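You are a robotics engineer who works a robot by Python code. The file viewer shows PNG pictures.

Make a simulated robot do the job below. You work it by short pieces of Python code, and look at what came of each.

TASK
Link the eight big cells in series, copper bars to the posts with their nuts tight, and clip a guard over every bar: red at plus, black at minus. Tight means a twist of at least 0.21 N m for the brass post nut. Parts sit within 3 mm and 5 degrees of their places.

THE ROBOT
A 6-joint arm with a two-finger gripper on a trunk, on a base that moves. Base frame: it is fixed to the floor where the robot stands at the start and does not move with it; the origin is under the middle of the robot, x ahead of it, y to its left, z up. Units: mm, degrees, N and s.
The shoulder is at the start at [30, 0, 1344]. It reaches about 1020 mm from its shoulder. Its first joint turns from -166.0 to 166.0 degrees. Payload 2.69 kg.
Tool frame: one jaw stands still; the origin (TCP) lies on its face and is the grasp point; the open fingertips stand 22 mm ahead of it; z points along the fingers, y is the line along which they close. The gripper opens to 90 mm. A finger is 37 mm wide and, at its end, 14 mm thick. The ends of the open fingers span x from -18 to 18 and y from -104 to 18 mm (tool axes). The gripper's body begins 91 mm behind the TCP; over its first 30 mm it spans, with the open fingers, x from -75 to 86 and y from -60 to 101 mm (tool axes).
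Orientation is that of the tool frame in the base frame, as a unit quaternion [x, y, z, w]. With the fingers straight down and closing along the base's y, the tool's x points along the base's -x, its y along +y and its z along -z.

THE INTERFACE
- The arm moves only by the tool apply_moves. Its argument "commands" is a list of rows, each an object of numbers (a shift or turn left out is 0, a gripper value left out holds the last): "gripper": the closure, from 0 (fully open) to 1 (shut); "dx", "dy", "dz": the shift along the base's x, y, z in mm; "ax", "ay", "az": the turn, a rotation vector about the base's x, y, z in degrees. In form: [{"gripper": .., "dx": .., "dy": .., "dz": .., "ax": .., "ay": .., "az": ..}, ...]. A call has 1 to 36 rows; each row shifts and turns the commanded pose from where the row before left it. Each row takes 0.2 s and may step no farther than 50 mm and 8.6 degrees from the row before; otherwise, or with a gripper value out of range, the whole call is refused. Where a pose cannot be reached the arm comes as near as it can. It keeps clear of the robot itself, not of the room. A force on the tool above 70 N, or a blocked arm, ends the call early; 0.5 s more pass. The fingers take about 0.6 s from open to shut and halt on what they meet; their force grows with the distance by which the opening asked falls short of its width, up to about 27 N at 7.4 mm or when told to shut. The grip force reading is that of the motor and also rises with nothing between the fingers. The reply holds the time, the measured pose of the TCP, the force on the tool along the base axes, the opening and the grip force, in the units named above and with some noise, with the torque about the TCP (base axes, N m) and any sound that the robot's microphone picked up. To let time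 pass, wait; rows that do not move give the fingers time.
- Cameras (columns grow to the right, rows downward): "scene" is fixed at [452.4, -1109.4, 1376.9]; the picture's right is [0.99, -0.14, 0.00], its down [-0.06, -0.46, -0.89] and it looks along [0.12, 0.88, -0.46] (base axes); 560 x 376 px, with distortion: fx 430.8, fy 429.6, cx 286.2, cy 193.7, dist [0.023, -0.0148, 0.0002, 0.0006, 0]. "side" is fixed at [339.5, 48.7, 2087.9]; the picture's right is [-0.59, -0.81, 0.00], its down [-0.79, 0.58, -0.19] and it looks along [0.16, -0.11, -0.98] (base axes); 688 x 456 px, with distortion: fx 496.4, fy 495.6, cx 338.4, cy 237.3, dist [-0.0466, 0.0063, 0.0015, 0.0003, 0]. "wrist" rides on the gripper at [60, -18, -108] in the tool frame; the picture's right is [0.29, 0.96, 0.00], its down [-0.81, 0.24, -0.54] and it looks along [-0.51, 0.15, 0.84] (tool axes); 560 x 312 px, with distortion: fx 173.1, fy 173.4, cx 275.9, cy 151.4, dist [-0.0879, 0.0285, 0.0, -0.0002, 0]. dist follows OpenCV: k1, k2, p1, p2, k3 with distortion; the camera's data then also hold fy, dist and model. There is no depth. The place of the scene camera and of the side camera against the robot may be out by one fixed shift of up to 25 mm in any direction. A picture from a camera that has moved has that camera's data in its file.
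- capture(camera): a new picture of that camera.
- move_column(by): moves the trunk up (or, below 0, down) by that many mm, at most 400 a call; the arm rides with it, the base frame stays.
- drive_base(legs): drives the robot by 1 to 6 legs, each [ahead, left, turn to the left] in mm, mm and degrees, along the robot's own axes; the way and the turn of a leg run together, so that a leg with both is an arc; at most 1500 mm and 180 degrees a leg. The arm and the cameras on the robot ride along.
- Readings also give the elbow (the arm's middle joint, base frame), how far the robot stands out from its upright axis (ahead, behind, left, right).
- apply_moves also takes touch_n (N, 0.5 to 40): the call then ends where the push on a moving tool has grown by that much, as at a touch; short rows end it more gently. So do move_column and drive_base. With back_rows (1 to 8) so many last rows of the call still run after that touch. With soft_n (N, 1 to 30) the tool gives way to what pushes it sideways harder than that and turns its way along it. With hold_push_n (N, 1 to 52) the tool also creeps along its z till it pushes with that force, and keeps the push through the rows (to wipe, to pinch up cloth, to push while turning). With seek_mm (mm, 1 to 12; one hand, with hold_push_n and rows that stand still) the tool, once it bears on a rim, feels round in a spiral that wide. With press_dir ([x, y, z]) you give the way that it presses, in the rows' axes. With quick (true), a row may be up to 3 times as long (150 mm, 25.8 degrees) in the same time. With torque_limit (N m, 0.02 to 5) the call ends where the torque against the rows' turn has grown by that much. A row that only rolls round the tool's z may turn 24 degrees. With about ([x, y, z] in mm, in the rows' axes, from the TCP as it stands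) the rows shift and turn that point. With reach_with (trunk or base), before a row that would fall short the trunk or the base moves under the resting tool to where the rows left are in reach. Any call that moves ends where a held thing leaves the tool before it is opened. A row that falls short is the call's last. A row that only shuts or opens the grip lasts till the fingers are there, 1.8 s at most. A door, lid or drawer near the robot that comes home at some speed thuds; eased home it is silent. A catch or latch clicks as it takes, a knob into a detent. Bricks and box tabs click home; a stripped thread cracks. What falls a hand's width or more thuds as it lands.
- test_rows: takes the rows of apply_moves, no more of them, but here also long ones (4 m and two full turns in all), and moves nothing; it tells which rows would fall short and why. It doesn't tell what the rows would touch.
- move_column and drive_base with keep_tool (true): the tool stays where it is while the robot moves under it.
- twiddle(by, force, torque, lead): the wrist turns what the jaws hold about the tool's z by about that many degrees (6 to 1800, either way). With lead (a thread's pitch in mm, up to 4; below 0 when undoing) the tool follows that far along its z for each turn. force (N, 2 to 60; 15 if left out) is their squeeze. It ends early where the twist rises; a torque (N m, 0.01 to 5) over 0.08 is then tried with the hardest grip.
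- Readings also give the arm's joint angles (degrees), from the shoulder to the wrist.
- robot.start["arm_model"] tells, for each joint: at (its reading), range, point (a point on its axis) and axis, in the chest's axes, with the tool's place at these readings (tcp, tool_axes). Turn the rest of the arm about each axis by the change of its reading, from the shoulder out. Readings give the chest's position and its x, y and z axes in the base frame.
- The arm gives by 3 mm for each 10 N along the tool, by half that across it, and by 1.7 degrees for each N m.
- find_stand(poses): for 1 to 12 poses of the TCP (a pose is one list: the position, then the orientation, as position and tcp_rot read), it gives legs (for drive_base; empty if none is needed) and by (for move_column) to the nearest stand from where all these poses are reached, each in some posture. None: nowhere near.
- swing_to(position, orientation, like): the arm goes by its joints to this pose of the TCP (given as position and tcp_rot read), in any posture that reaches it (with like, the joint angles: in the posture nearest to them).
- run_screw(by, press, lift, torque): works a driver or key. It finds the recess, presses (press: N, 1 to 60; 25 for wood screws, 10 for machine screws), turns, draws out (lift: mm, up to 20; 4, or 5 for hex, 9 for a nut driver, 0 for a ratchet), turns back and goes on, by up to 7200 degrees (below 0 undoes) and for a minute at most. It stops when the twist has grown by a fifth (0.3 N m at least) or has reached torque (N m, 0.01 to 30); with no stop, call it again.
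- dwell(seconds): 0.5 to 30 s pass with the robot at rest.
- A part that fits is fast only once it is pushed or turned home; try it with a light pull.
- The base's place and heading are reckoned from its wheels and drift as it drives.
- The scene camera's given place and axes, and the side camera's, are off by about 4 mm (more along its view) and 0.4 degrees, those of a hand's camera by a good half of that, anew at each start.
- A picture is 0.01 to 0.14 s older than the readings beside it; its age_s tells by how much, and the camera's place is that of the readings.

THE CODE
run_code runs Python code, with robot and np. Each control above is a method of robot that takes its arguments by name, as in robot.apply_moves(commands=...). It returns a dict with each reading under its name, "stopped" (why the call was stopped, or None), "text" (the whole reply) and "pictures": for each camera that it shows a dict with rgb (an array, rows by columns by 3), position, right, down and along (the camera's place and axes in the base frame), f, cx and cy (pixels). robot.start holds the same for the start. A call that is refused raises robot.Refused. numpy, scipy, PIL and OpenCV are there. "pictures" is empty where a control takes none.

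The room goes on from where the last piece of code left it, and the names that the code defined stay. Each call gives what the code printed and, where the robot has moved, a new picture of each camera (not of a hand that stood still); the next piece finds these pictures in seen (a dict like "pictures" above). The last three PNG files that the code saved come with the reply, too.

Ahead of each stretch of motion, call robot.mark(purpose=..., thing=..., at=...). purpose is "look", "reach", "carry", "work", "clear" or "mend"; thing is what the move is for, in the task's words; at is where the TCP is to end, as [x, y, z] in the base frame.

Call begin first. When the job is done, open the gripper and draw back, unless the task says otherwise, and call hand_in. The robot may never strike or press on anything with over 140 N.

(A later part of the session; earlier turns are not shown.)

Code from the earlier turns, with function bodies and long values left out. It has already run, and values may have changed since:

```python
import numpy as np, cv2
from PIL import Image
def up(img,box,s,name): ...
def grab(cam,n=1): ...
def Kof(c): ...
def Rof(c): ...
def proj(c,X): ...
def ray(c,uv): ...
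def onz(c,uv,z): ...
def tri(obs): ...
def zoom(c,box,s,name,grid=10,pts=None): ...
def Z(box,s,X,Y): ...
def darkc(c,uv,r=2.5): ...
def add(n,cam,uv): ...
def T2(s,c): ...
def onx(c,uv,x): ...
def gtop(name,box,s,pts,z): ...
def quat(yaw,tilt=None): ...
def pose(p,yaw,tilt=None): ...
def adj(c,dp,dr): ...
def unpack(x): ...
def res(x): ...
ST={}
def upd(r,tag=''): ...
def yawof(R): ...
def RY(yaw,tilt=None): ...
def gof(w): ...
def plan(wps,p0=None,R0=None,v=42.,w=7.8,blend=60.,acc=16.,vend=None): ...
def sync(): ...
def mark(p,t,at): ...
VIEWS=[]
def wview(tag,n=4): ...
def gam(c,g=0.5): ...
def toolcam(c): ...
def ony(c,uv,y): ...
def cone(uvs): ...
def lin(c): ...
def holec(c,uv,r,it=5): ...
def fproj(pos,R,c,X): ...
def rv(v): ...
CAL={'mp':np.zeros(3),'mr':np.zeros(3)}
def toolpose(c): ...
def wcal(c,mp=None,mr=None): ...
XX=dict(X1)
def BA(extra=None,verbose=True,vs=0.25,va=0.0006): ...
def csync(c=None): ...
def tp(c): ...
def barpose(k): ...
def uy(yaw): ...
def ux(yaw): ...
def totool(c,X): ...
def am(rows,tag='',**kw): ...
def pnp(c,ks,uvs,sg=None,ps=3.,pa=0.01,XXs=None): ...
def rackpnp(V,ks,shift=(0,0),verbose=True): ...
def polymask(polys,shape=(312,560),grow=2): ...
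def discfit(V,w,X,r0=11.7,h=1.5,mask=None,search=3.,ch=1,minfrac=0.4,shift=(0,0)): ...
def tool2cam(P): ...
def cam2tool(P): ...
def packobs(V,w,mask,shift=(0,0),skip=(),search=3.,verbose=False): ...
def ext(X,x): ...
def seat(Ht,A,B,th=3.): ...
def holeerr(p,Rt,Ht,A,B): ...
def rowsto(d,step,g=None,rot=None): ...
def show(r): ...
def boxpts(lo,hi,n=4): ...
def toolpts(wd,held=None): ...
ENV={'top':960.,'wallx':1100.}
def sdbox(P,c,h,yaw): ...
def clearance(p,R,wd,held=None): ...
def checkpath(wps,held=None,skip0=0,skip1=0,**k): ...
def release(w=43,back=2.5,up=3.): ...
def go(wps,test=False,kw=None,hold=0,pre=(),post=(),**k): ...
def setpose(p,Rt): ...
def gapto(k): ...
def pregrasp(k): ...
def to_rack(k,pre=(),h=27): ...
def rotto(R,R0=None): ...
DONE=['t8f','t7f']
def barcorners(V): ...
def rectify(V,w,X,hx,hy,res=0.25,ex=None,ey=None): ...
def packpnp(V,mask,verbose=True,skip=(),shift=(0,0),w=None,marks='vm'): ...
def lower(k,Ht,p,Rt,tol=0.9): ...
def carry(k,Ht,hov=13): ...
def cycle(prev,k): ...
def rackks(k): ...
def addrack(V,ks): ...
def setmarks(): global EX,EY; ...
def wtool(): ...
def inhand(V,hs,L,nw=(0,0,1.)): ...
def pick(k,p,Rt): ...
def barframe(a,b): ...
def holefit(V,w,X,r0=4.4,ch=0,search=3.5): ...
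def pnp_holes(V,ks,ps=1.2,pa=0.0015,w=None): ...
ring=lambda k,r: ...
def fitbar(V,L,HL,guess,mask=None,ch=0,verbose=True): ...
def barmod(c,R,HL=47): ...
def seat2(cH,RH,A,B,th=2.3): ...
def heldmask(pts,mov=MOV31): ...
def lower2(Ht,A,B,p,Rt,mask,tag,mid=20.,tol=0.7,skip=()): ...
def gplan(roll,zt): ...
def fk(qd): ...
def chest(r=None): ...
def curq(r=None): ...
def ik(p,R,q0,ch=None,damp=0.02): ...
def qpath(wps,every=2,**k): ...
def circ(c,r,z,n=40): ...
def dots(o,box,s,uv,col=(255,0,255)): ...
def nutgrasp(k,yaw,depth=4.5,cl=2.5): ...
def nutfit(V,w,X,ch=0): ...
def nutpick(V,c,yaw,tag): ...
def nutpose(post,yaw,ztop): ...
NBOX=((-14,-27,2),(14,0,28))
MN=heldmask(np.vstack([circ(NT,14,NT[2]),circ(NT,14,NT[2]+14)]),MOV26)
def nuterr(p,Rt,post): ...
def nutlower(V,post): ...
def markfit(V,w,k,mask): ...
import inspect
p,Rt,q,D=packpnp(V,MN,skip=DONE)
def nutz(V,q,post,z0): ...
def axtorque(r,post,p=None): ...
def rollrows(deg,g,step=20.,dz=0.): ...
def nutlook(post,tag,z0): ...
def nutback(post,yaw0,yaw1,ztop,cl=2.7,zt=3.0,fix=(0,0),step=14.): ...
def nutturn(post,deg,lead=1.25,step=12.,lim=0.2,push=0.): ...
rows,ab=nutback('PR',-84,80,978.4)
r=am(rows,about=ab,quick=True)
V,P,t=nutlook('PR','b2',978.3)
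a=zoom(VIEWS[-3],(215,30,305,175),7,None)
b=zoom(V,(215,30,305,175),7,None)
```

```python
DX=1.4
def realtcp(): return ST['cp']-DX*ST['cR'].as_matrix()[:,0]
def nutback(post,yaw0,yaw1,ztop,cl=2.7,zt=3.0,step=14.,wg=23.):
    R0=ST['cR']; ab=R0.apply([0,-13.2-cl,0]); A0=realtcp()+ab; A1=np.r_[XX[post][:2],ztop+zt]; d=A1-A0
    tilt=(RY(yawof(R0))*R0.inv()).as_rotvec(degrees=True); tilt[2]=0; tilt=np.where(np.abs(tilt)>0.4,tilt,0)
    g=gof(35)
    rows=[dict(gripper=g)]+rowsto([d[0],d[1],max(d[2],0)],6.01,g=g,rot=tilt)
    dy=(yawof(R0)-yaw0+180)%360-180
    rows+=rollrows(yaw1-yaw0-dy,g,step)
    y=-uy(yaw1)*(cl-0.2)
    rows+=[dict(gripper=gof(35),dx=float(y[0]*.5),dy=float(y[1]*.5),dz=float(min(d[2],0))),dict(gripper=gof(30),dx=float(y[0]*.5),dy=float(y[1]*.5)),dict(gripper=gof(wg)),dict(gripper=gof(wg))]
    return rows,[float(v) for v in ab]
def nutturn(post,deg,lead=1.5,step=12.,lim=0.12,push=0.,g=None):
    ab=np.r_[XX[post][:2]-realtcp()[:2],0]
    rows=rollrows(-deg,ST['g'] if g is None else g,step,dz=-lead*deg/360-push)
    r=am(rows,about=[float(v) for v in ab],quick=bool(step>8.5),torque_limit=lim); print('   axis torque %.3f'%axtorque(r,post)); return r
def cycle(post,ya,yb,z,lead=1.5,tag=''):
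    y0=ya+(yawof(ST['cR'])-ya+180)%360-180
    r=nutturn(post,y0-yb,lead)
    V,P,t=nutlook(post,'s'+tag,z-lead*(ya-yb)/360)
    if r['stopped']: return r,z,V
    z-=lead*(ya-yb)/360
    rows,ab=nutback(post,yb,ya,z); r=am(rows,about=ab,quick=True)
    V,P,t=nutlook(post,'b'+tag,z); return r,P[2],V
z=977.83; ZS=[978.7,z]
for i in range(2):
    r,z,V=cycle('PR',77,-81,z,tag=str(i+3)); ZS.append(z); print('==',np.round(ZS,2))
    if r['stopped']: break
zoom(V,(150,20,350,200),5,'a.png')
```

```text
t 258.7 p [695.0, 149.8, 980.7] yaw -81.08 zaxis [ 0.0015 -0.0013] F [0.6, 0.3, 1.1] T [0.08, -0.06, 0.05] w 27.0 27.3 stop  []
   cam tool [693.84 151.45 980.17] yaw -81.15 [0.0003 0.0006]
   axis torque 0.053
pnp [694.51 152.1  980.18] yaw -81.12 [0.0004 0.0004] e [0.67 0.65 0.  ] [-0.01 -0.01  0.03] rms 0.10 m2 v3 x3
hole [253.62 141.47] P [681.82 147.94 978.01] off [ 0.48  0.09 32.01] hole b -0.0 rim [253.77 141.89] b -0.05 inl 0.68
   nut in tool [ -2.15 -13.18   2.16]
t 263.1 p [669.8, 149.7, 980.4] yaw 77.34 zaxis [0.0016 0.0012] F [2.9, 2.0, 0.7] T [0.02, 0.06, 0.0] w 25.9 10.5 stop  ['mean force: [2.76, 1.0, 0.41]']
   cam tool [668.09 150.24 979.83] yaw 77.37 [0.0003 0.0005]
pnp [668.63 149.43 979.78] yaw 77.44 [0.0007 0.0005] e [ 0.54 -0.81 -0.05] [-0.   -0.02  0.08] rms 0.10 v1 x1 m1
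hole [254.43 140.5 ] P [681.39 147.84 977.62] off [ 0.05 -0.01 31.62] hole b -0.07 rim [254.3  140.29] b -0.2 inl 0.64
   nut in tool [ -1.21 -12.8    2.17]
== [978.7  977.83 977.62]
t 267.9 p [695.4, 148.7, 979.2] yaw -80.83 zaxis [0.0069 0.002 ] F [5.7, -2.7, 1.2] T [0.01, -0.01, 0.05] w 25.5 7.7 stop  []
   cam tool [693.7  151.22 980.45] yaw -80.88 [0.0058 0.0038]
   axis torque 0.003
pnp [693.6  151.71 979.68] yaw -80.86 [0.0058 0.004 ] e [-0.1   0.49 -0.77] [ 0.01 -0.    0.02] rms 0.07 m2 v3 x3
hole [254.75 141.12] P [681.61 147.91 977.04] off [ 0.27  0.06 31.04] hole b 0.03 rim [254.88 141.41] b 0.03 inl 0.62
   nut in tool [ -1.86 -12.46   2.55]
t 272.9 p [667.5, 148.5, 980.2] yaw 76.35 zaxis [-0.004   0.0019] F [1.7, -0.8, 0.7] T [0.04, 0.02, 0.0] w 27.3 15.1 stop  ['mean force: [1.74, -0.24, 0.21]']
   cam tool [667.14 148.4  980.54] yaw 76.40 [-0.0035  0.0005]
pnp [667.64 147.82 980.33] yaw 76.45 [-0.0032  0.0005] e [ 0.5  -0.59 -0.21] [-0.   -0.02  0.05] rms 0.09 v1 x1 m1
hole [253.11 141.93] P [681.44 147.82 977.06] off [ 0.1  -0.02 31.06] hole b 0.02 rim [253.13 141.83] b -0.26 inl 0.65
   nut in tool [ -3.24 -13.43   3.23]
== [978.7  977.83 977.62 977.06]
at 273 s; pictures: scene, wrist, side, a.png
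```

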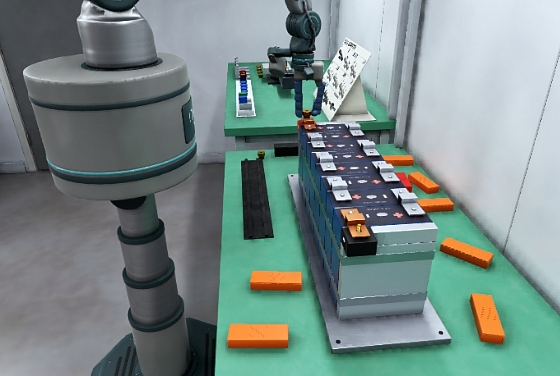

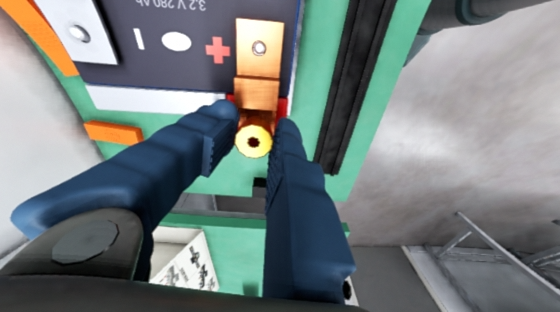

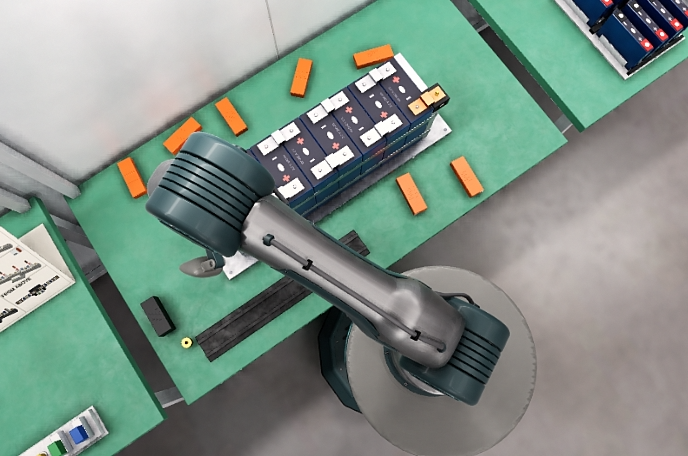

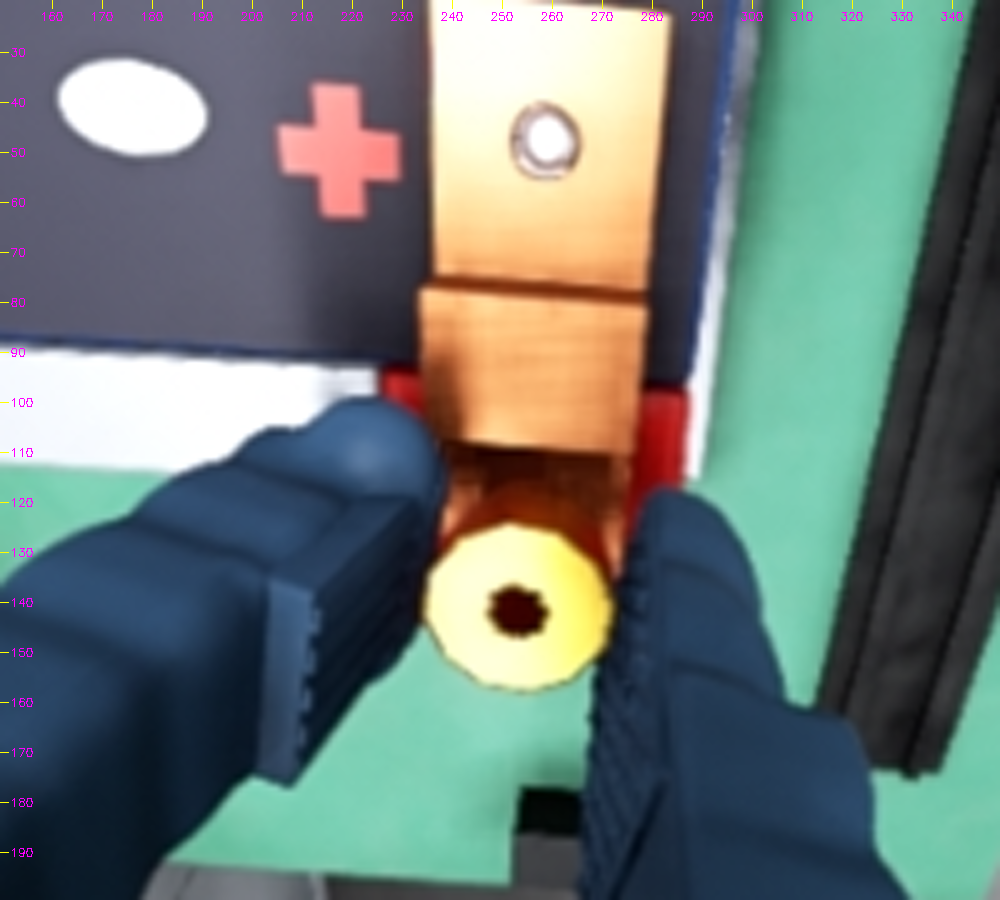

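```python
def nutback(post,yaw0,yaw1,ztop,cl=2.7,zt=3.0,step=14.,wg=22.5):
    F=np.array(ST['r']['wrist_force'],float)
    R0=RY(yawof(ST['cR'])); ab=R0.apply([0,-13.2-cl,0]); A0=realtcp()+ab-np.r_[0.12*F[:2],0]; A1=np.r_[XX[post][:2],ztop+zt]; d=A1-A0
    g=gof(35)
    rows=[dict(gripper=g)]+rowsto([d[0],d[1],max(d[2],0)],6.01,g=g)
    dy=(yawof(R0)-yaw0+180)%360-180
    rows+=rollrows(yaw1-yaw0-dy,g,step)
    y=-uy(yaw1)*(cl+0.1)
    rows+=[dict(gripper=gof(35),dx=float(y[0]*.5),dy=float(y[1]*.5),dz=float(min(d[2],0))),dict(gripper=gof(30),dx=float(y[0]*.5),dy=float(y[1]*.5)),dict(gripper=gof(wg)),dict(gripper=gof(wg))]
    return rows,[float(v) for v in ab]
for i in range(3):
    r,z,V=cycle('PR',76,-80,z,lead=1.25,tag=str(i+5)); ZS.append(z); print('==',np.round(ZS,2))
    if r['stopped']: break
zoom(V,(150,20,350,200),5,'a.png')
```

```text
t 276.5 p [695.2, 152.1, 981.1] yaw -80.02 zaxis [0.0013 0.0015] F [4.0, 2.6, -0.7] T [0.06, -0.05, 0.01] w 26.9 14.2 stop  []
   cam tool [694.72 153.77 980.97] yaw -80.05 [0.0021 0.0033]
   axis torque 0.035
pnp [693.89 154.47 979.79] yaw -80.05 [0.002  0.0036] e [-0.83  0.7  -1.18] [0.02 0.   0.  ] rms 0.05 m2 v3 x3
hole [252.97 143.68] P [681.63 147.91 977.09] off [ 0.29  0.06 31.09] hole b -0.01 rim [253.15 143.93] b -0.1 inl 0.69
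   nut in tool [ -4.36 -13.22   2.65]
t 281.0 p [669.3, 150.1, 980.0] yaw 76.19 zaxis [0. 0.] F [1.4, -0.7, 0.3] T [0.03, 0.0, -0.02] w 26.9 16.1 stop  ['mean force: [1.77, -0.06, -0.13]']
   cam tool [667.62 149.8  980.42] yaw 76.18 [-0.0002  0.0003]
pnp [668.17 149.25 980.07] yaw 76.25 [0.0001 0.0003] e [ 0.54 -0.55 -0.36] [-0.   -0.02  0.07] rms 0.11 v1 x1 m1
hole [253.88 140.23] P [681.41 147.83 976.74] off [ 0.07 -0.02 30.74] hole b 0.06 rim [253.88 140.03] b -0.27 inl 0.64
   nut in tool [ -1.77 -13.2    3.33]
== [978.7  977.83 977.62 977.06 976.74]
t 285.8 p [695.2, 149.8, 979.5] yaw -80.10 zaxis [0.0039 0.0046] F [3.6, 0.5, 0.1] T [0.05, -0.06, 0.02] w 26.4 15.8 stop  []
   cam tool [693.84 151.   980.37] yaw -80.07 [0.0044 0.0028]
   axis torque 0.018
pnp [694.22 151.72 979.56] yaw -80.04 [0.0044 0.003 ] e [ 0.38  0.71 -0.8 ] [ 0.01 -0.    0.04] rms 0.08 m2 v3 x3
hole [254.08 140.35] P [681.65 147.92 976.59] off [ 0.31  0.07 30.59] hole b -0.0 rim [254.04 140.59] b -0.09 inl 0.61
   nut in tool [ -1.58 -13.05   2.9 ]
t 289.9 p [669.1, 149.6, 980.2] yaw 75.87 zaxis [-0.0044 -0.0009] F [-0.2, -1.8, 2.0] T [0.03, 0.0, 0.03] w 26.4 13.4 stop  ['mean force: [0.28, -0.34, 1.09]']
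   cam tool [668.56 150.48 980.2 ] yaw 75.97 [-0.0049 -0.0018]
pnp [668.36 149.43 979.76] yaw 76.01 [-0.0048 -0.0018] e [-0.19 -1.05 -0.44] [-0.   -0.01  0.05] rms 0.08 v1 x1 m1
hole [254.24 139.69] P [681.38 147.84 975.75] off [ 0.05 -0.01 29.75] hole b 0.03 rim [254.23 139.55] b -0.24 inl 0.64
   nut in tool [ -1.61 -13.04   3.96]
== [978.7  977.83 977.62 977.06 976.74 975.75]
t 293.5 p [695.3, 149.1, 979.6] yaw -80.02 zaxis [0. 0.] F [-0.4, -1.9, -0.4] T [-0.02, -0.03, 0.06] w 25.6 10.4 stop  []
   cam tool [694.19 150.92 980.14] yaw -80.15 [0.0008 0.0033]
   axis torque 0.036
pnp [693.82 151.79 979.3 ] yaw -80.11 [0.0008 0.0032] e [-0.37  0.87 -0.83] [-0.    0.    0.04] rms 0.11 m2 v3 x3
hole [254.65 140.51] P [681.69 147.92 976.13] off [ 0.35  0.08 30.13] hole b -0.07 rim [254.82 140.77] b -0.07 inl 0.63
   nut in tool [ -1.73 -12.62   3.15]
t 297.6 p [668.6, 151.6, 978.4] yaw 75.87 zaxis [-0.0056  0.0007] F [0.1, 0.0, 1.5] T [0.07, -0.01, -0.01] w 27.2 15.9 stop  ['mean force: [-0.56, 0.23, 1.06]']
   cam tool [668.16 151.23 979.7 ] yaw 75.82 [-0.0046  0.0014]
pnp [668.11 149.57 978.57] yaw 75.87 [-0.0045  0.0014] e [-0.04 -1.66 -1.14] [-0.   -0.    0.05] rms 0.09 v1 x1 m1
hole [253.76 140.05] P [681.39 147.83 975.33] off [ 0.06 -0.01 29.33] hole b 0.02 rim [253.67 139.95] b -0.22 inl 0.67
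   nut in tool [ -1.56 -13.32   3.18]
== [978.7  977.83 977.62 977.06 976.74 975.75 975.33]
at 298 s; pictures: scene, wrist, side, a.png
```

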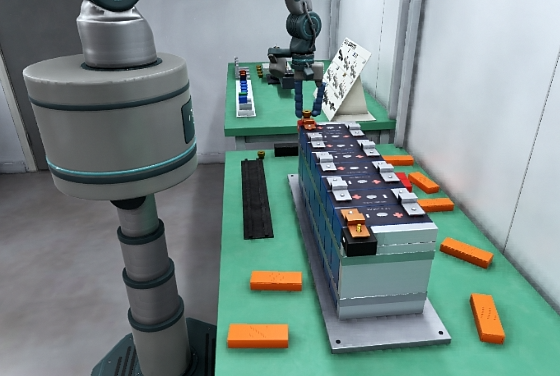

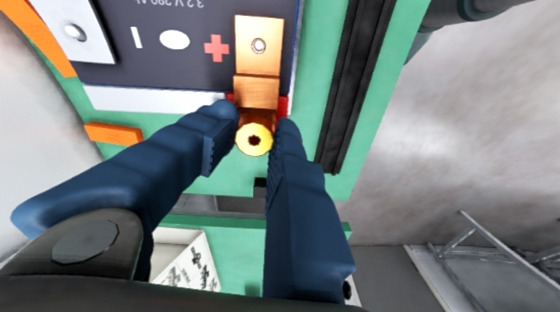

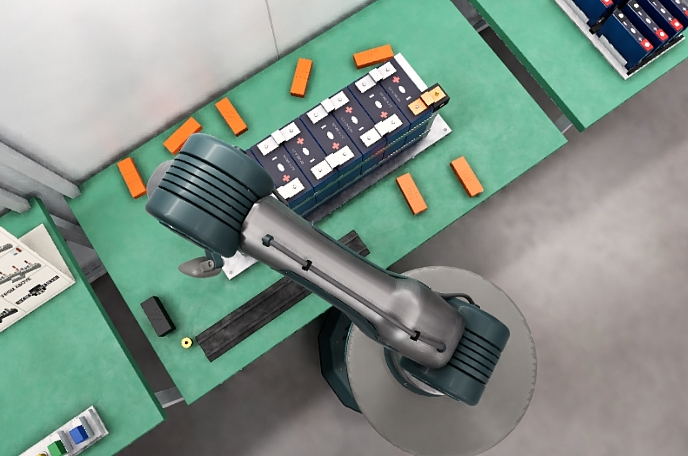

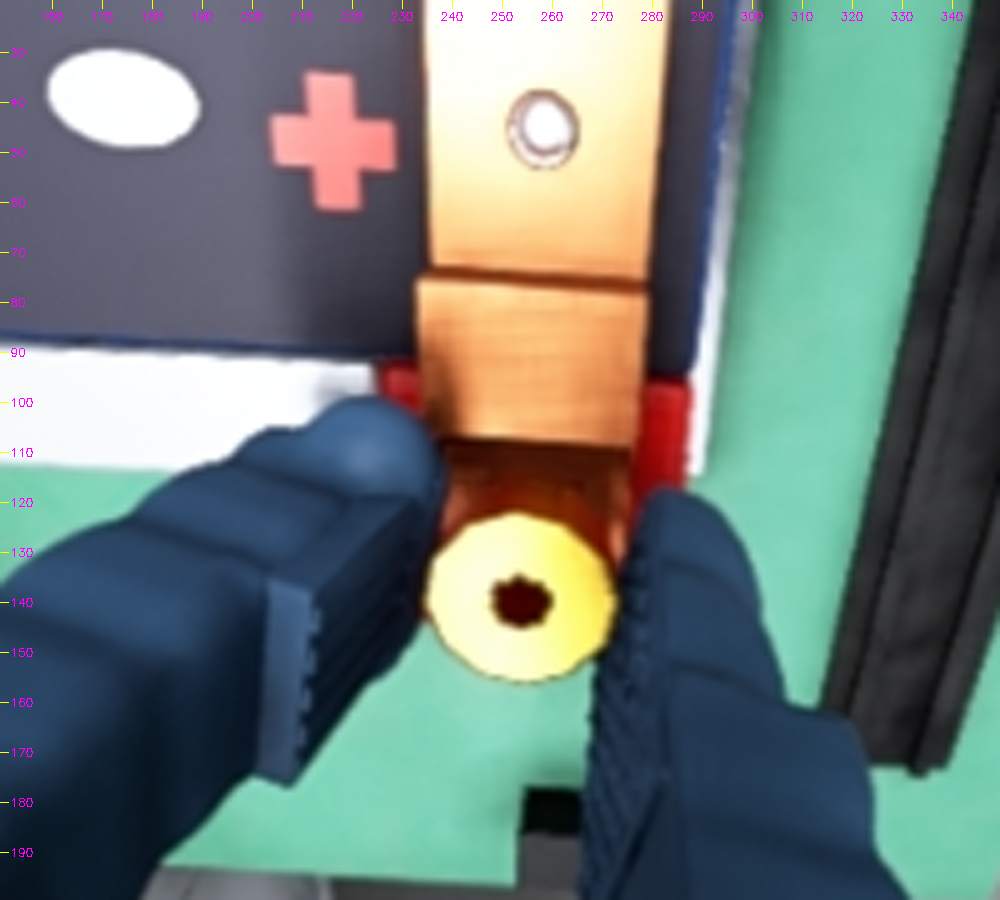

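```python
def cycle(post,ya,yb,z,lead=1.25,tag='',step=12.):
    y0=ya+(yawof(ST['cR'])-ya+180)%360-180
    r=nutturn(post,y0-yb,lead,step=step)
    V,P,t=nutlook(post,'s'+tag,z-lead*(ya-yb)/360)
    if r['stopped'] or axtorque(r,post)>0.12: r=dict(r); r['stopped']=r['stopped'] or 'torque'; return r,z,V
    z-=lead*(ya-yb)/360
    rows,ab=nutback(post,yb,ya,z); r=am(rows,about=ab,quick=True)
    V,P,t=nutlook(post,'b'+tag,z); return r,(P[2]+z)/2,V
for i in range(4):
    r,z,V=cycle('PR',76,-80,z,tag=str(i+8),step=8.4); ZS.append(z); print('==',np.round(ZS,2))
    if r['stopped']: break
print(r['text'])
zoom(V,(150,20,350,200),5,'a.png')
```

```text
t 301.8 p [695.2, 149.9, 977.5] yaw -80.18 zaxis [-0.0005  0.0056] F [2.1, -1.4, -0.8] T [0.05, -0.04, 0.06] w 27.2 15.8 stop  []
   cam tool [694.89 151.18 978.23] yaw -80.03 [-0.0012  0.0061]
   axis torque 0.037
pnp [694.48 151.51 978.07] yaw -80.01 [-0.0012  0.006 ] e [-0.42  0.32 -0.16] [-0.01  0.    0.02] rms 0.05 m2 v3 x3
hole [253.69 139.99] P [681.52 147.88 975.21] off [ 0.18  0.04 29.21] hole b 0.04 rim [253.67 140.06] b -0.23 inl 0.63
   nut in tool [ -1.34 -13.39   2.85]
t 305.8 p [668.2, 150.6, 978.4] yaw 76.19 zaxis [-0.0019 -0.004 ] F [-0.1, 2.7, 0.8] T [0.04, -0.02, 0.01] w 25.9 10.3 stop  ['mean force: [0.61, 1.46, 0.18]']
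   cam tool [668.99 150.35 978.61] yaw 76.11 [-0.0022 -0.0048]
pnp [668.95 150.26 978.17] yaw 76.21 [-0.0021 -0.0047] e [-0.04 -0.09 -0.44] [ 0.   -0.01  0.1 ] rms 0.10 v1 x1 m1
hole [254.84 139.1 ] P [681.47 147.82 974.9 ] off [ 0.14 -0.03 28.9 ] hole b 0.05 rim [254.89 138.89] b -0.28 inl 0.67
   nut in tool [ -0.63 -12.75   3.26]
== [978.7  977.83 977.62 977.06 976.74 975.75 975.33 974.84]
t 310.0 p [695.0, 148.8, 977.4] yaw -80.18 zaxis [0.0023 0.0059] F [2.9, 0.6, -0.7] T [0.03, 0.03, -0.02] w 25.3 9.3 stop  []
   cam tool [694.83 149.86 977.87] yaw -80.11 [0.0027 0.0072]
   axis torque -0.019
pnp [693.72 150.49 977.65] yaw -80.11 [0.0027 0.007 ] e [-1.11  0.63 -0.22] [-0.01  0.    0.  ] rms 0.06 m2 v3 x3
hole [254.94 139.62] P [681.39 147.86 975.28] off [ 0.05  0.01 29.28] hole b -0.02 rim [255.16 139.85] b -0.24 inl 0.59
   nut in tool [ -0.49 -12.61   2.32]
t 314.4 p [668.9, 149.3, 978.3] yaw 76.19 zaxis [-0.0031 -0.0025] F [1.4, -1.1, 1.8] T [0.03, -0.02, -0.04] w 27.3 15.9 stop  ['mean force: [0.59, -0.38, 1.43]']
   cam tool [668.17 150.83 978.72] yaw 76.16 [-0.0038 -0.0031]
pnp [667.93 149.29 978.34] yaw 76.16 [-0.0036 -0.0032] e [-0.23 -1.54 -0.38] [-0.   -0.01  0.  ] rms 0.07 v1 x1 m1
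hole [253.69 139.87] P [681.36 147.84 974.42] off [ 0.02 -0.   28.42] hole b 0.06 rim [253.61 139.79] b -0.26 inl 0.55
   nut in tool [ -1.82 -13.39   3.88]
== [978.7  977.83 977.62 977.06 976.74 975.75 975.33 974.84 974.36]
t 318.1 p [688.5, 158.1, 977.6] yaw -27.29 zaxis [0.0024 0.0015] F [-1.1, -1.7, 0.9] T [0.01, -0.01, -0.11] w 25.3 10.3 stop stopped in row 14: the torque grew by the amount asked; the commanded pose is now the measured one []
   cam tool [686.14 158.74 978.27] yaw -27.21 [-0.0004  0.0007]
   axis torque -0.107
pnp [685.69 159.95 977.67] yaw -27.24 [-0.0004  0.0013] e [-0.46  1.2  -0.59] [ 0.03 -0.   -0.03] rms 0.02 m1 m4
hole [254.72 140.29] P [681.4  147.98 974.28] off [ 0.06  0.13 28.28] hole b 0.04 rim [254.74 140.31] b -0.01 inl 0.63
   nut in tool [ -1.67 -12.61   3.38]
== [978.7  977.83 977.62 977.06 976.74 975.75 975.33 974.84 974.36 974.36]
t: 318.1
position: [688.5, 158.1, 977.6]
tcp_rot: [0.236, 0.972, 0.001, 0.001]
wrist_force: [-1.1, -1.7, 0.9]
wrist_torque: [0.01, -0.01, -0.11]
grip_width: 25.3
gripper_force: 10.3
joint angles: [-25.0, 53.1, 0.0, 106.7, 0.2, 19.9, 52.0]
elbow: [533.8, 84.8, 1554.9]
joints allow a turn about the tool's z of: [120.0, -220.0]
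trunk travel left (down, up): [-413.0, 127.0]
robot x, y, heading: [188.3, -57.8, -0.0]
stands out: [623.0, 270.0, 317.0, 270.0]
chest position: [190.3, -57.7, 1345.0]
chest axes: [[1.0, -0.0011, -0.003], [0.0011, 1.0, -0.001], [0.003, 0.001, 1.0]]
stopped in row 14: the torque grew by the amount asked; the commanded pose is now the measured one
at 318 s; pictures: scene, wrist, side, a.png
```

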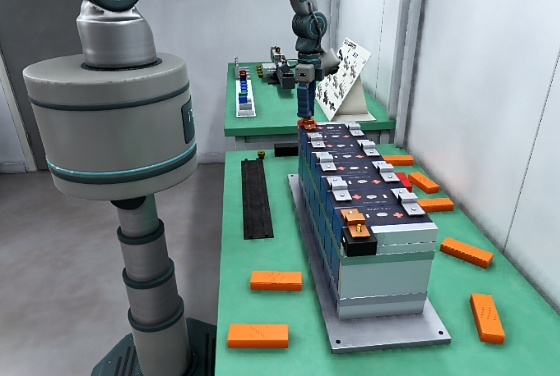

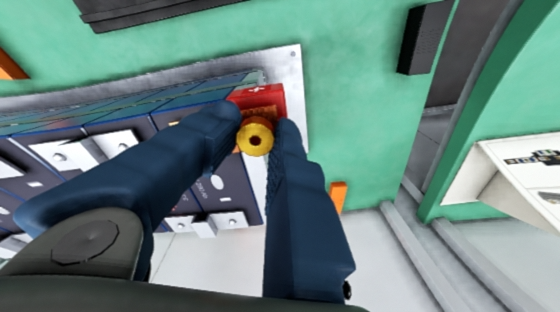

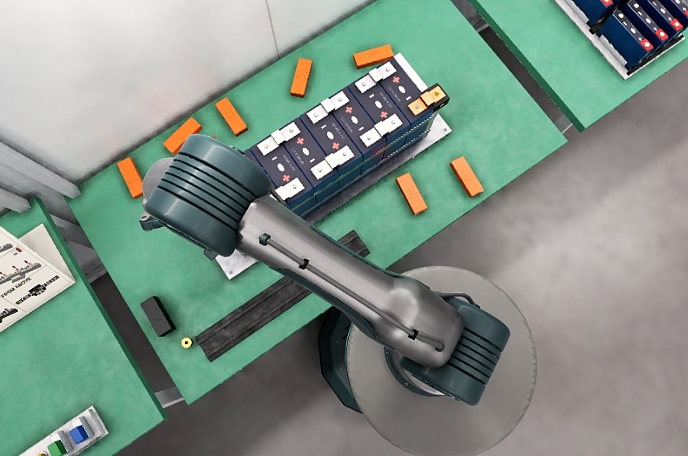

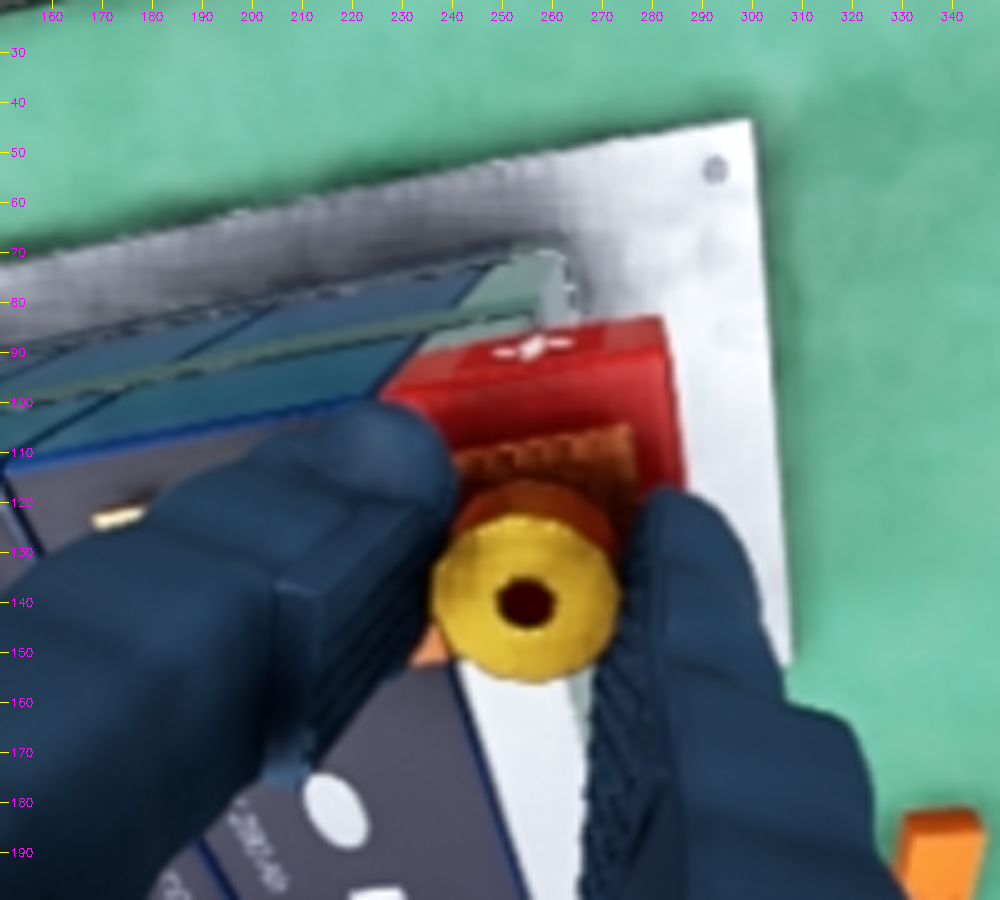

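```python
r=am([dict(gripper=gof(16))]*3); T0=axtorque(r,'PR'); print(T0)
T0=float(np.clip(T0,-0.12,0.1))
r=nutturn('PR',48,lead=0.,step=1.5,lim=0.29-T0); print(r['text'])
V,P,t=nutlook('PR','t1',974); zoom(V,(150,20,350,200),5,'a.png')
```

```text
t 319.1 p [688.4, 158.0, 977.6] yaw -26.96 zaxis [-0.0015  0.0024] F [-0.5, -1.4, 1.8] T [0.08, -0.01, 0.02] w 25.3 26.1 stop  ['mean force: [-0.98, -1.49, 1.22]']
   cam tool [686.75 158.97 978.39] yaw -26.94 [0.0019 0.0028]
0.0175043686209744
t 320.7 p [688.9, 157.7, 977.6] yaw -30.96 zaxis [-0.0014  0.0025] F [-0.8, -0.8, 1.2] T [0.06, -0.16, -0.02] w 25.3 26.0 stop stopped in row 4: the torque grew by the amount asked; the commanded pose is now the measured one []
   cam tool [686.69 159.28 979.05] yaw -31.01 [-0.      0.0034]
   axis torque -0.016
t: 320.7
position: [688.9, 157.7, 977.6]
tcp_rot: [0.267, 0.964, 0.001, -0.001]
wrist_force: [-0.8, -0.8, 1.2]
wrist_torque: [0.06, -0.16, -0.02]
grip_width: 25.3
gripper_force: 26.0
joint angles: [-24.9, 53.1, 0.0, 106.8, 0.4, 19.9, 55.4]
elbow: [535.1, 85.7, 1554.4]
joints allow a turn about the tool's z of: [110.0, -220.0]
trunk travel left (down, up): [-413.0, 127.0]
robot x, y, heading: [188.3, -57.8, -0.0]
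stands out: [625.0, 270.0, 313.0, 270.0]
chest position: [190.6, -57.6, 1345.0]
chest axes: [[1.0, -0.001, -0.0032], [0.001, 1.0, -0.0011], [0.0032, 0.0011, 1.0]]
stopped in row 4: the torque grew by the amount asked; the commanded pose is now the measured one
pnp [686.03 159.96 977.94] yaw -31.01 [-0.0002  0.0035] e [-0.67  0.68 -1.1 ] [0.01 0.01 0.  ] rms 0.01 m1
hole [254.82 140.72] P [681.51 148.16 974.14] off [ 0.17  0.32 28.14] hole b 0.03 rim [254.87 140.85] b 0.07 inl 0.62
   nut in tool [ -2.21 -12.45   3.76]
at 321 s; pictures: scene, wrist, side, a.png
```

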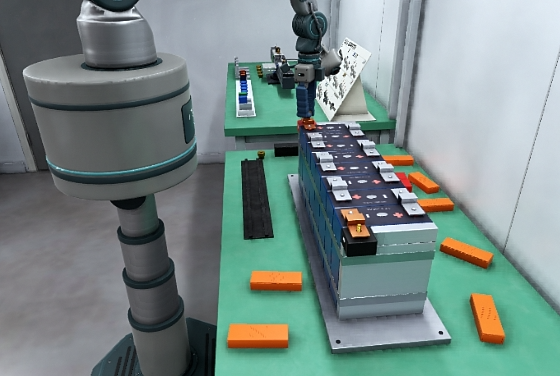

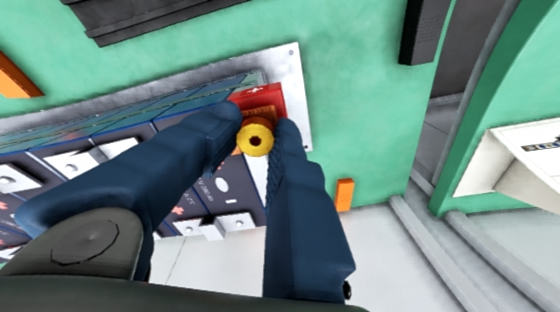

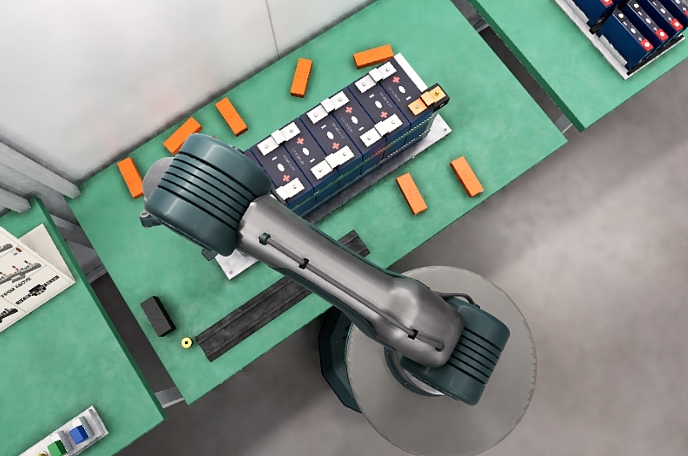

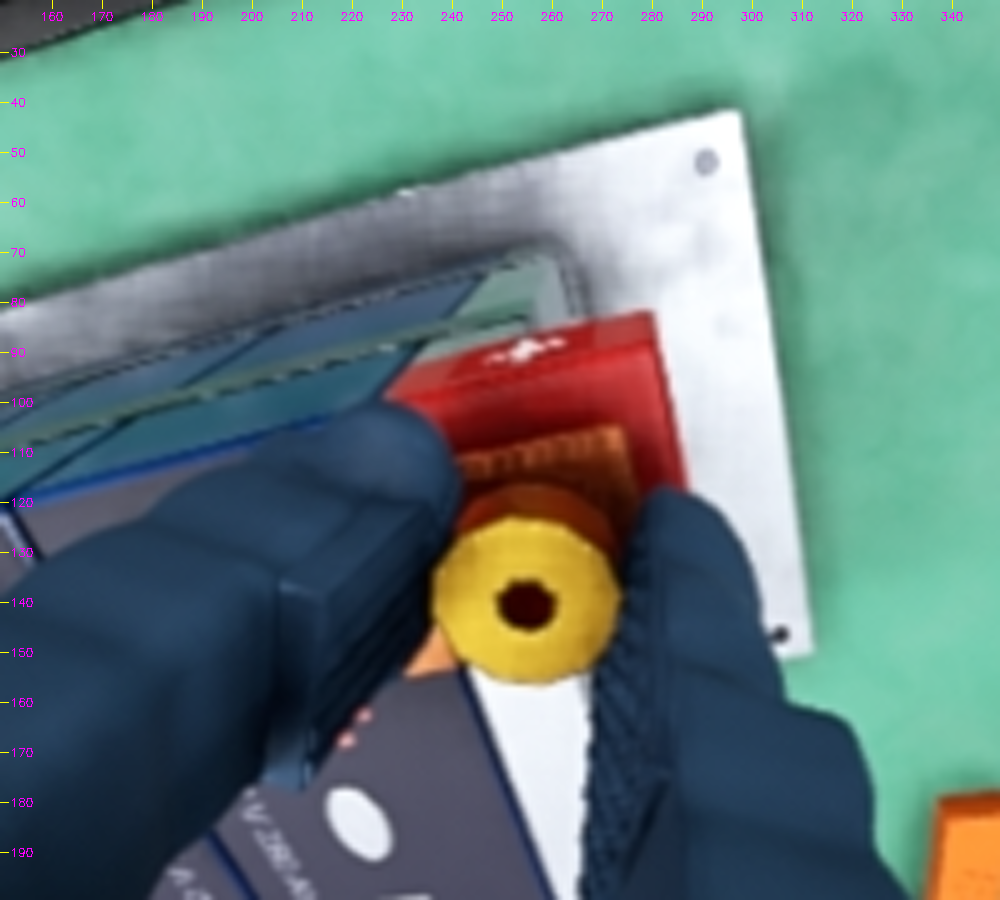

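```python
def nutload(post,deg):
    ab=np.r_[XX[post][:2]-realtcp()[:2],0]
    r=am(rollrows(-deg,gof(16),0.5)+[dict(gripper=gof(16))]*2,about=[float(v) for v in ab]); print('   axis torque %.3f'%axtorque(r,post)); return r
r=nutload('PR',1.0); print(r['text'])
```

```text
t 321.5 p [688.9, 157.7, 977.6] yaw -31.10 zaxis [0. 0.] F [-0.4, -2.2, 2.5] T [0.02, 0.11, 0.3] w 25.3 26.6 stop  ['mean force: [0.1, -1.85, 1.84]']
   cam tool [687.25 160.28 979.39] yaw -31.07 [-0.0013  0.0021]
   axis torque 0.290
t: 321.5
position: [688.9, 157.7, 977.6]
tcp_rot: [0.268, 0.963, 0.0, 0.0]
wrist_force: [-0.4, -2.2, 2.5]
mean force: [0.1, -1.85, 1.84]
wrist_torque: [0.02, 0.11, 0.3]
grip_width: 25.3
gripper_force: 26.6
joint angles: [-24.9, 53.1, 0.0, 106.7, 0.4, 19.9, 55.6]
elbow: [535.1, 85.7, 1554.4]
joints allow a turn about the tool's z of: [110.0, -230.0]
trunk travel left (down, up): [-413.0, 127.0]
robot x, y, heading: [188.3, -57.8, -0.0]
stands out: [626.0, 270.0, 313.0, 270.0]
chest position: [190.5, -57.6, 1345.0]
chest axes: [[1.0, -0.001, -0.0032], [0.001, 1.0, -0.0011], [0.0032, 0.0011, 1.0]]
at 322 s; pictures: scene, wrist, side
```

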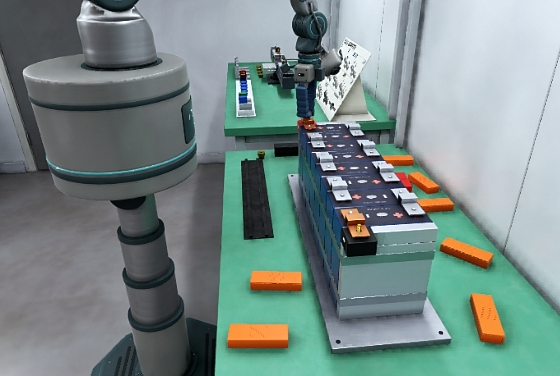

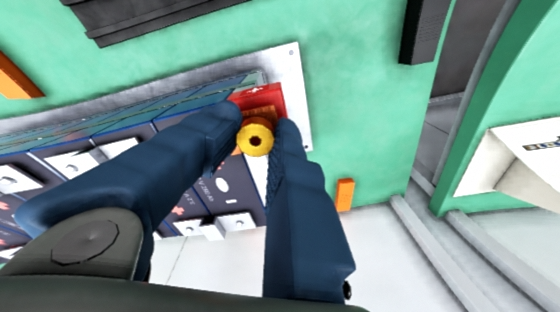

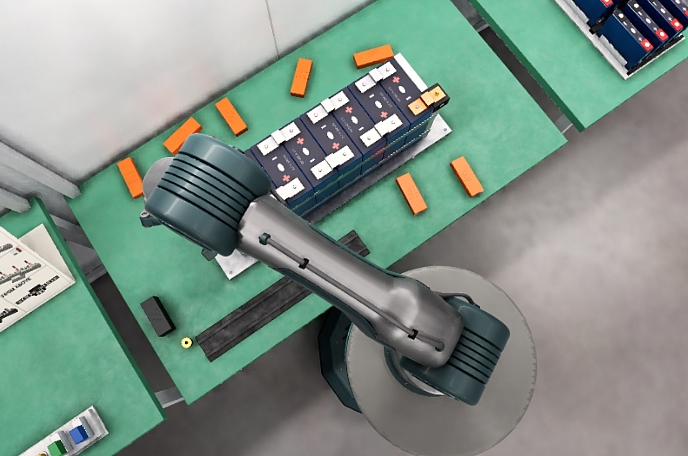

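```python
S=grab('side',6); w=CAL['side']
u=proj(w,[XX['n1']])[0]; print(u)
zoom(S,(u[0]-55,u[1]-60,u[0]+55,u[1]+30),10,'a.png',pts=[u])
for V in VIEWS[-3:]: print(V['tag'])
Vb=[V for V in VIEWS if V['tag']=='b10'][-1]; p,Rt,q,D=packpnp(Vb,MN,skip=DONE)
u2=proj(q,[XX['n1']])[0]; print(u2); zoom(Vb,(u2[0]-60,u2[1]-50,u2[0]+40,u2[1]+30),10,'b.png',pts=[u2])
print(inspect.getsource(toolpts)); print(NBOX)
print([ (V['tag'],V['tcp'].round(0)) for V in VIEWS if 'n2' in V['tag'] or 'nut' in V['tag']])
```

```text
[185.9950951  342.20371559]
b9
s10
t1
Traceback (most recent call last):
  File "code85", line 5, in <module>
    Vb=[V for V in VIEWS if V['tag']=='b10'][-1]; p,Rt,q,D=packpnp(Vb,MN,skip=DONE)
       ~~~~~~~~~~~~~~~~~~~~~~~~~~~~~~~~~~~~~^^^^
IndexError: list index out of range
at 322 s; pictures: a.png
```

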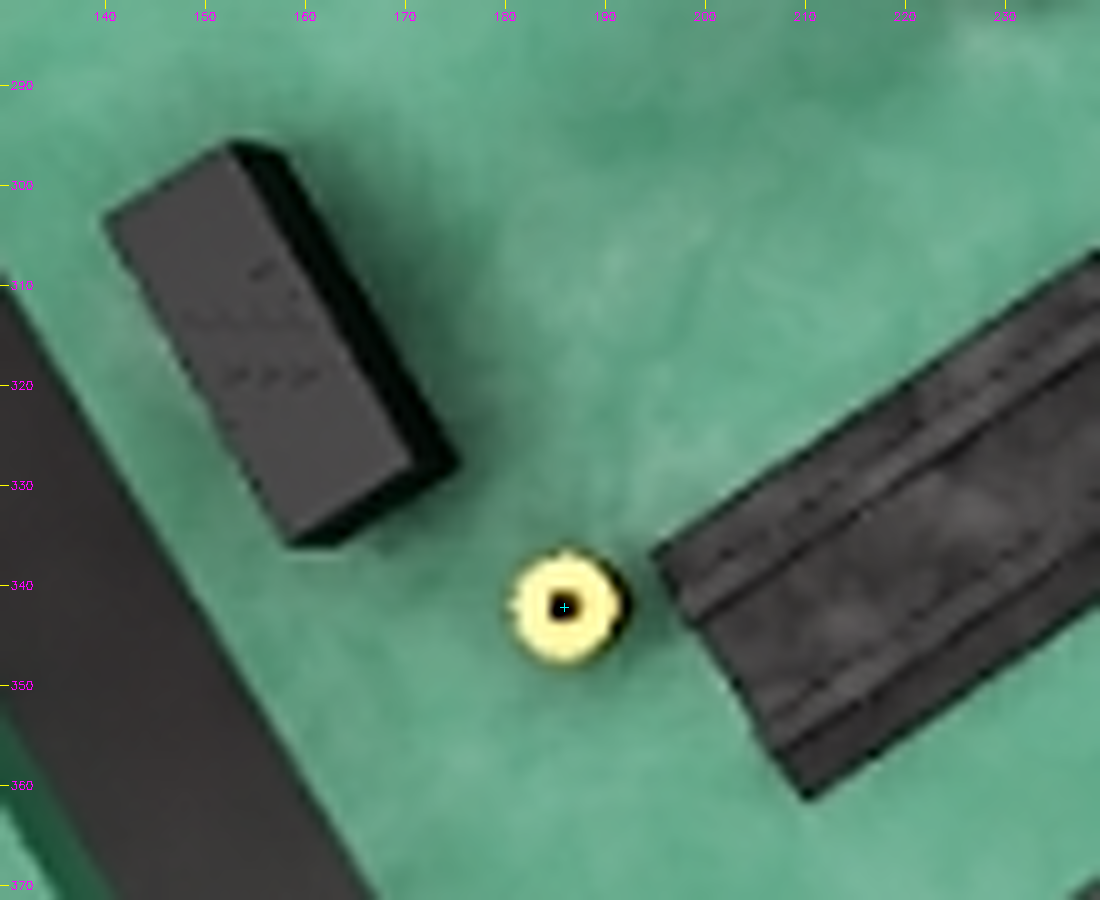

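```python
for nm,uv,z in [('rack a',(194.6,336.8),725),('rack b',(210.2,361.5),725),('rail a',(197,341),733),('rail b',(206,354.5),733),('blk1',(139.8,303.2),762),('blk2',(152.6,295.8),762),('blk3',(170.7,327.7),762),('blk4',(158.3,335.8),762),('blk3b',(175.6,327.7),723)]:
    print(nm,onz(w,uv,z)[0].round(1),(onz(w,uv,z)[0]-XX['n1']).round(1))
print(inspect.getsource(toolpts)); print(NBOX)
print([ (i,V['tag'],V['tcp'].round(0)) for i,V in enumerate(VIEWS) if 'n2' in V['tag'] or 'nut' in V['tag']])
print({k:np.round(v,1) for k,v in XX.items() if k[0] not in 'vmxtp'})
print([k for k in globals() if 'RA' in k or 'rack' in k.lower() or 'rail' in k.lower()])
Vb=[V for V in VIEWS if V['tag']=='b9'][-1]; p,Rt,q,D=packpnp(Vb,MN,skip=DONE)
u2=proj(q,[XX['n1']])[0]; print(u2); zoom(gam(Vb,0.6),(u2[0]-70,u2[1]-50,u2[0]+50,u2[1]+30),9,'b.png',pts=[u2])
```

```text
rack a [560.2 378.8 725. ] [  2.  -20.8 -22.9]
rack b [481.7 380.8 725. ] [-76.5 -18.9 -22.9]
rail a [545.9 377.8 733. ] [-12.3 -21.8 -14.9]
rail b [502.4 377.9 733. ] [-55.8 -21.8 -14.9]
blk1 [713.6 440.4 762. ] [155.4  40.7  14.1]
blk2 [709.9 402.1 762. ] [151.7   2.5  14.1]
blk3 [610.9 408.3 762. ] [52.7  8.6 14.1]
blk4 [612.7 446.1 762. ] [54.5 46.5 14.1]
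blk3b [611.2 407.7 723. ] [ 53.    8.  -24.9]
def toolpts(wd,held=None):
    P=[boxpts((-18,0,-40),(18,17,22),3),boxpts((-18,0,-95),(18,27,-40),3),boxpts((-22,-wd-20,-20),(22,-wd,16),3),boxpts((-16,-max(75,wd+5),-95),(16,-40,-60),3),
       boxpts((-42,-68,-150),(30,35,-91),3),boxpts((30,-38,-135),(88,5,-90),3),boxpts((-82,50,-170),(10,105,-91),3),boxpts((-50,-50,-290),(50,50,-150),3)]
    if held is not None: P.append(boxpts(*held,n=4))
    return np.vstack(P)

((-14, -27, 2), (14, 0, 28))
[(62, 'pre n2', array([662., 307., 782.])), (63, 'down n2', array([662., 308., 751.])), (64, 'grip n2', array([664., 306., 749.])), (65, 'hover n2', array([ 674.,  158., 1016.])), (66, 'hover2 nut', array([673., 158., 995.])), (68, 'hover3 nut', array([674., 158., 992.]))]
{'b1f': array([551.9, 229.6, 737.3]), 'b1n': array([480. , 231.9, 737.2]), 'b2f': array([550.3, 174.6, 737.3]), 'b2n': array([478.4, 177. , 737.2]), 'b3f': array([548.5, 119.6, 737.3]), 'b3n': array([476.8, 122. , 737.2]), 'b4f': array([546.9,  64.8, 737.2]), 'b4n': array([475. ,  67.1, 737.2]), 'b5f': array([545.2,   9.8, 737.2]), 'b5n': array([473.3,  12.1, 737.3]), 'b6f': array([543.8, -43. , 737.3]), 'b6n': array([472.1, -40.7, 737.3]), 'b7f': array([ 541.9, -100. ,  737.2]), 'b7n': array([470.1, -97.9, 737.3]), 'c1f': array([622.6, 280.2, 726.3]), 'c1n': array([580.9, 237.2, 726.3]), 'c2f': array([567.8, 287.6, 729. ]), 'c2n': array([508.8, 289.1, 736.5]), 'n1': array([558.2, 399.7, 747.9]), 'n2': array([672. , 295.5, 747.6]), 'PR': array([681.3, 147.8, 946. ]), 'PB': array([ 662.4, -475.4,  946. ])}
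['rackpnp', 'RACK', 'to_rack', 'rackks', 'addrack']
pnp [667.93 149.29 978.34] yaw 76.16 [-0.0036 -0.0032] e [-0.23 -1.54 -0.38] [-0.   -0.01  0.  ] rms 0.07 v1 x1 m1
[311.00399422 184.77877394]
at 322 s; pictures: b.png
```

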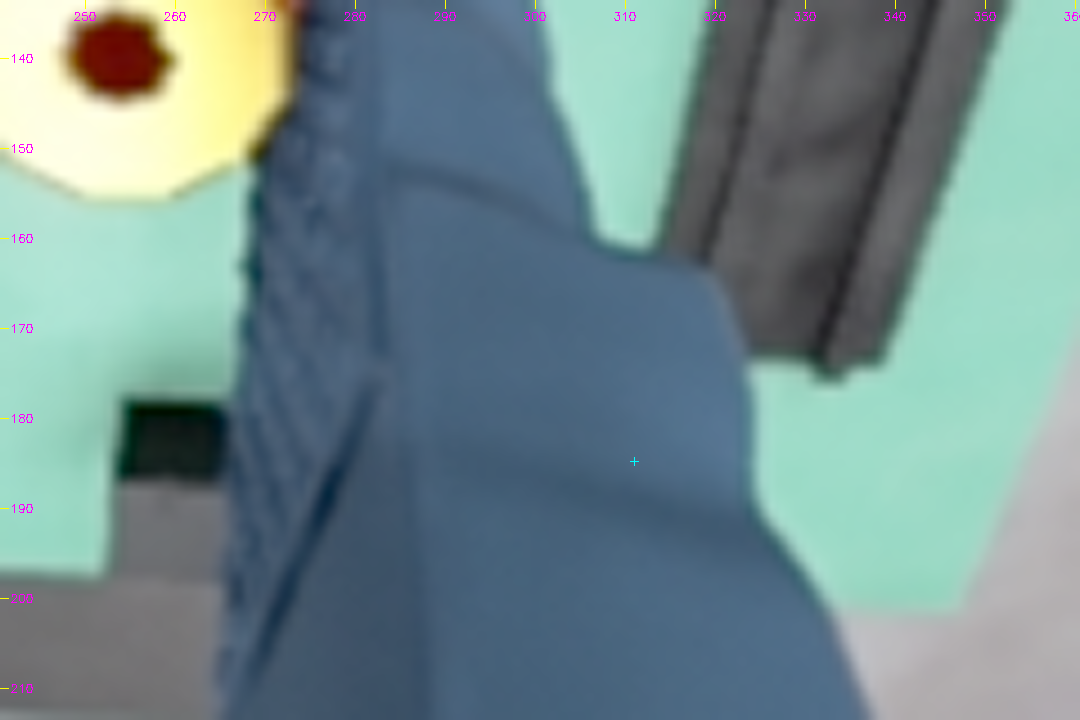

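```python
YW=-95.
ST['cR']=RY(yawof(ST['cR'])-0.8)
p0=ST['cp'].copy(); g0=ST['g']
pre=release(42,2.7,4)
pg=nutgrasp('n1',YW,depth=3.5)
wps=[(ST['cp']+[0,0,38],None),(np.r_[pg[:2]+[25,-50],990],RY(-70)),(pg+[0,0,120],RY(YW)),(pg+[0,0,32],None)]
ENV['top']=960.
print(checkpath(wps,skip0=2,blend=[30,90,50])); qpath(wps,every=4,blend=[30,90,50])
ST['cp']=p0; ST['g']=g0
```

```text
path 14 {'pack': (40.3, 2), 'posts': (24.0, 2), 'wall': (302.6, 2), 'drum': (282.0, 2)} ['every row is in reach']
(24.0, 'every row is in reach')
0 [689. 163. 993.] [-25.  52. 106.  -0.  22.  58.] 0.0
4 [ 639.  266. 1004.] [-38.  51. 104.  -0.  24.  91.] 0.0
8 [586. 375. 926.] [-50.  64.  92.  -0.  24. 134.] 0.0
12 [574. 398. 792.] [-52.  82.  77.  -0.  21. 148.] 0.0
13 [574. 398. 783.] [-52.  83.  76.  -0.  21. 148.] 0.0
max step [ 4.4  5.1  4.4  0.7  1.9 12. ] min|pitch| 21.2 last [-52.  83.  76.  -0.  21. 148.]
at 322 s; pictures: scene, wrist, side
```

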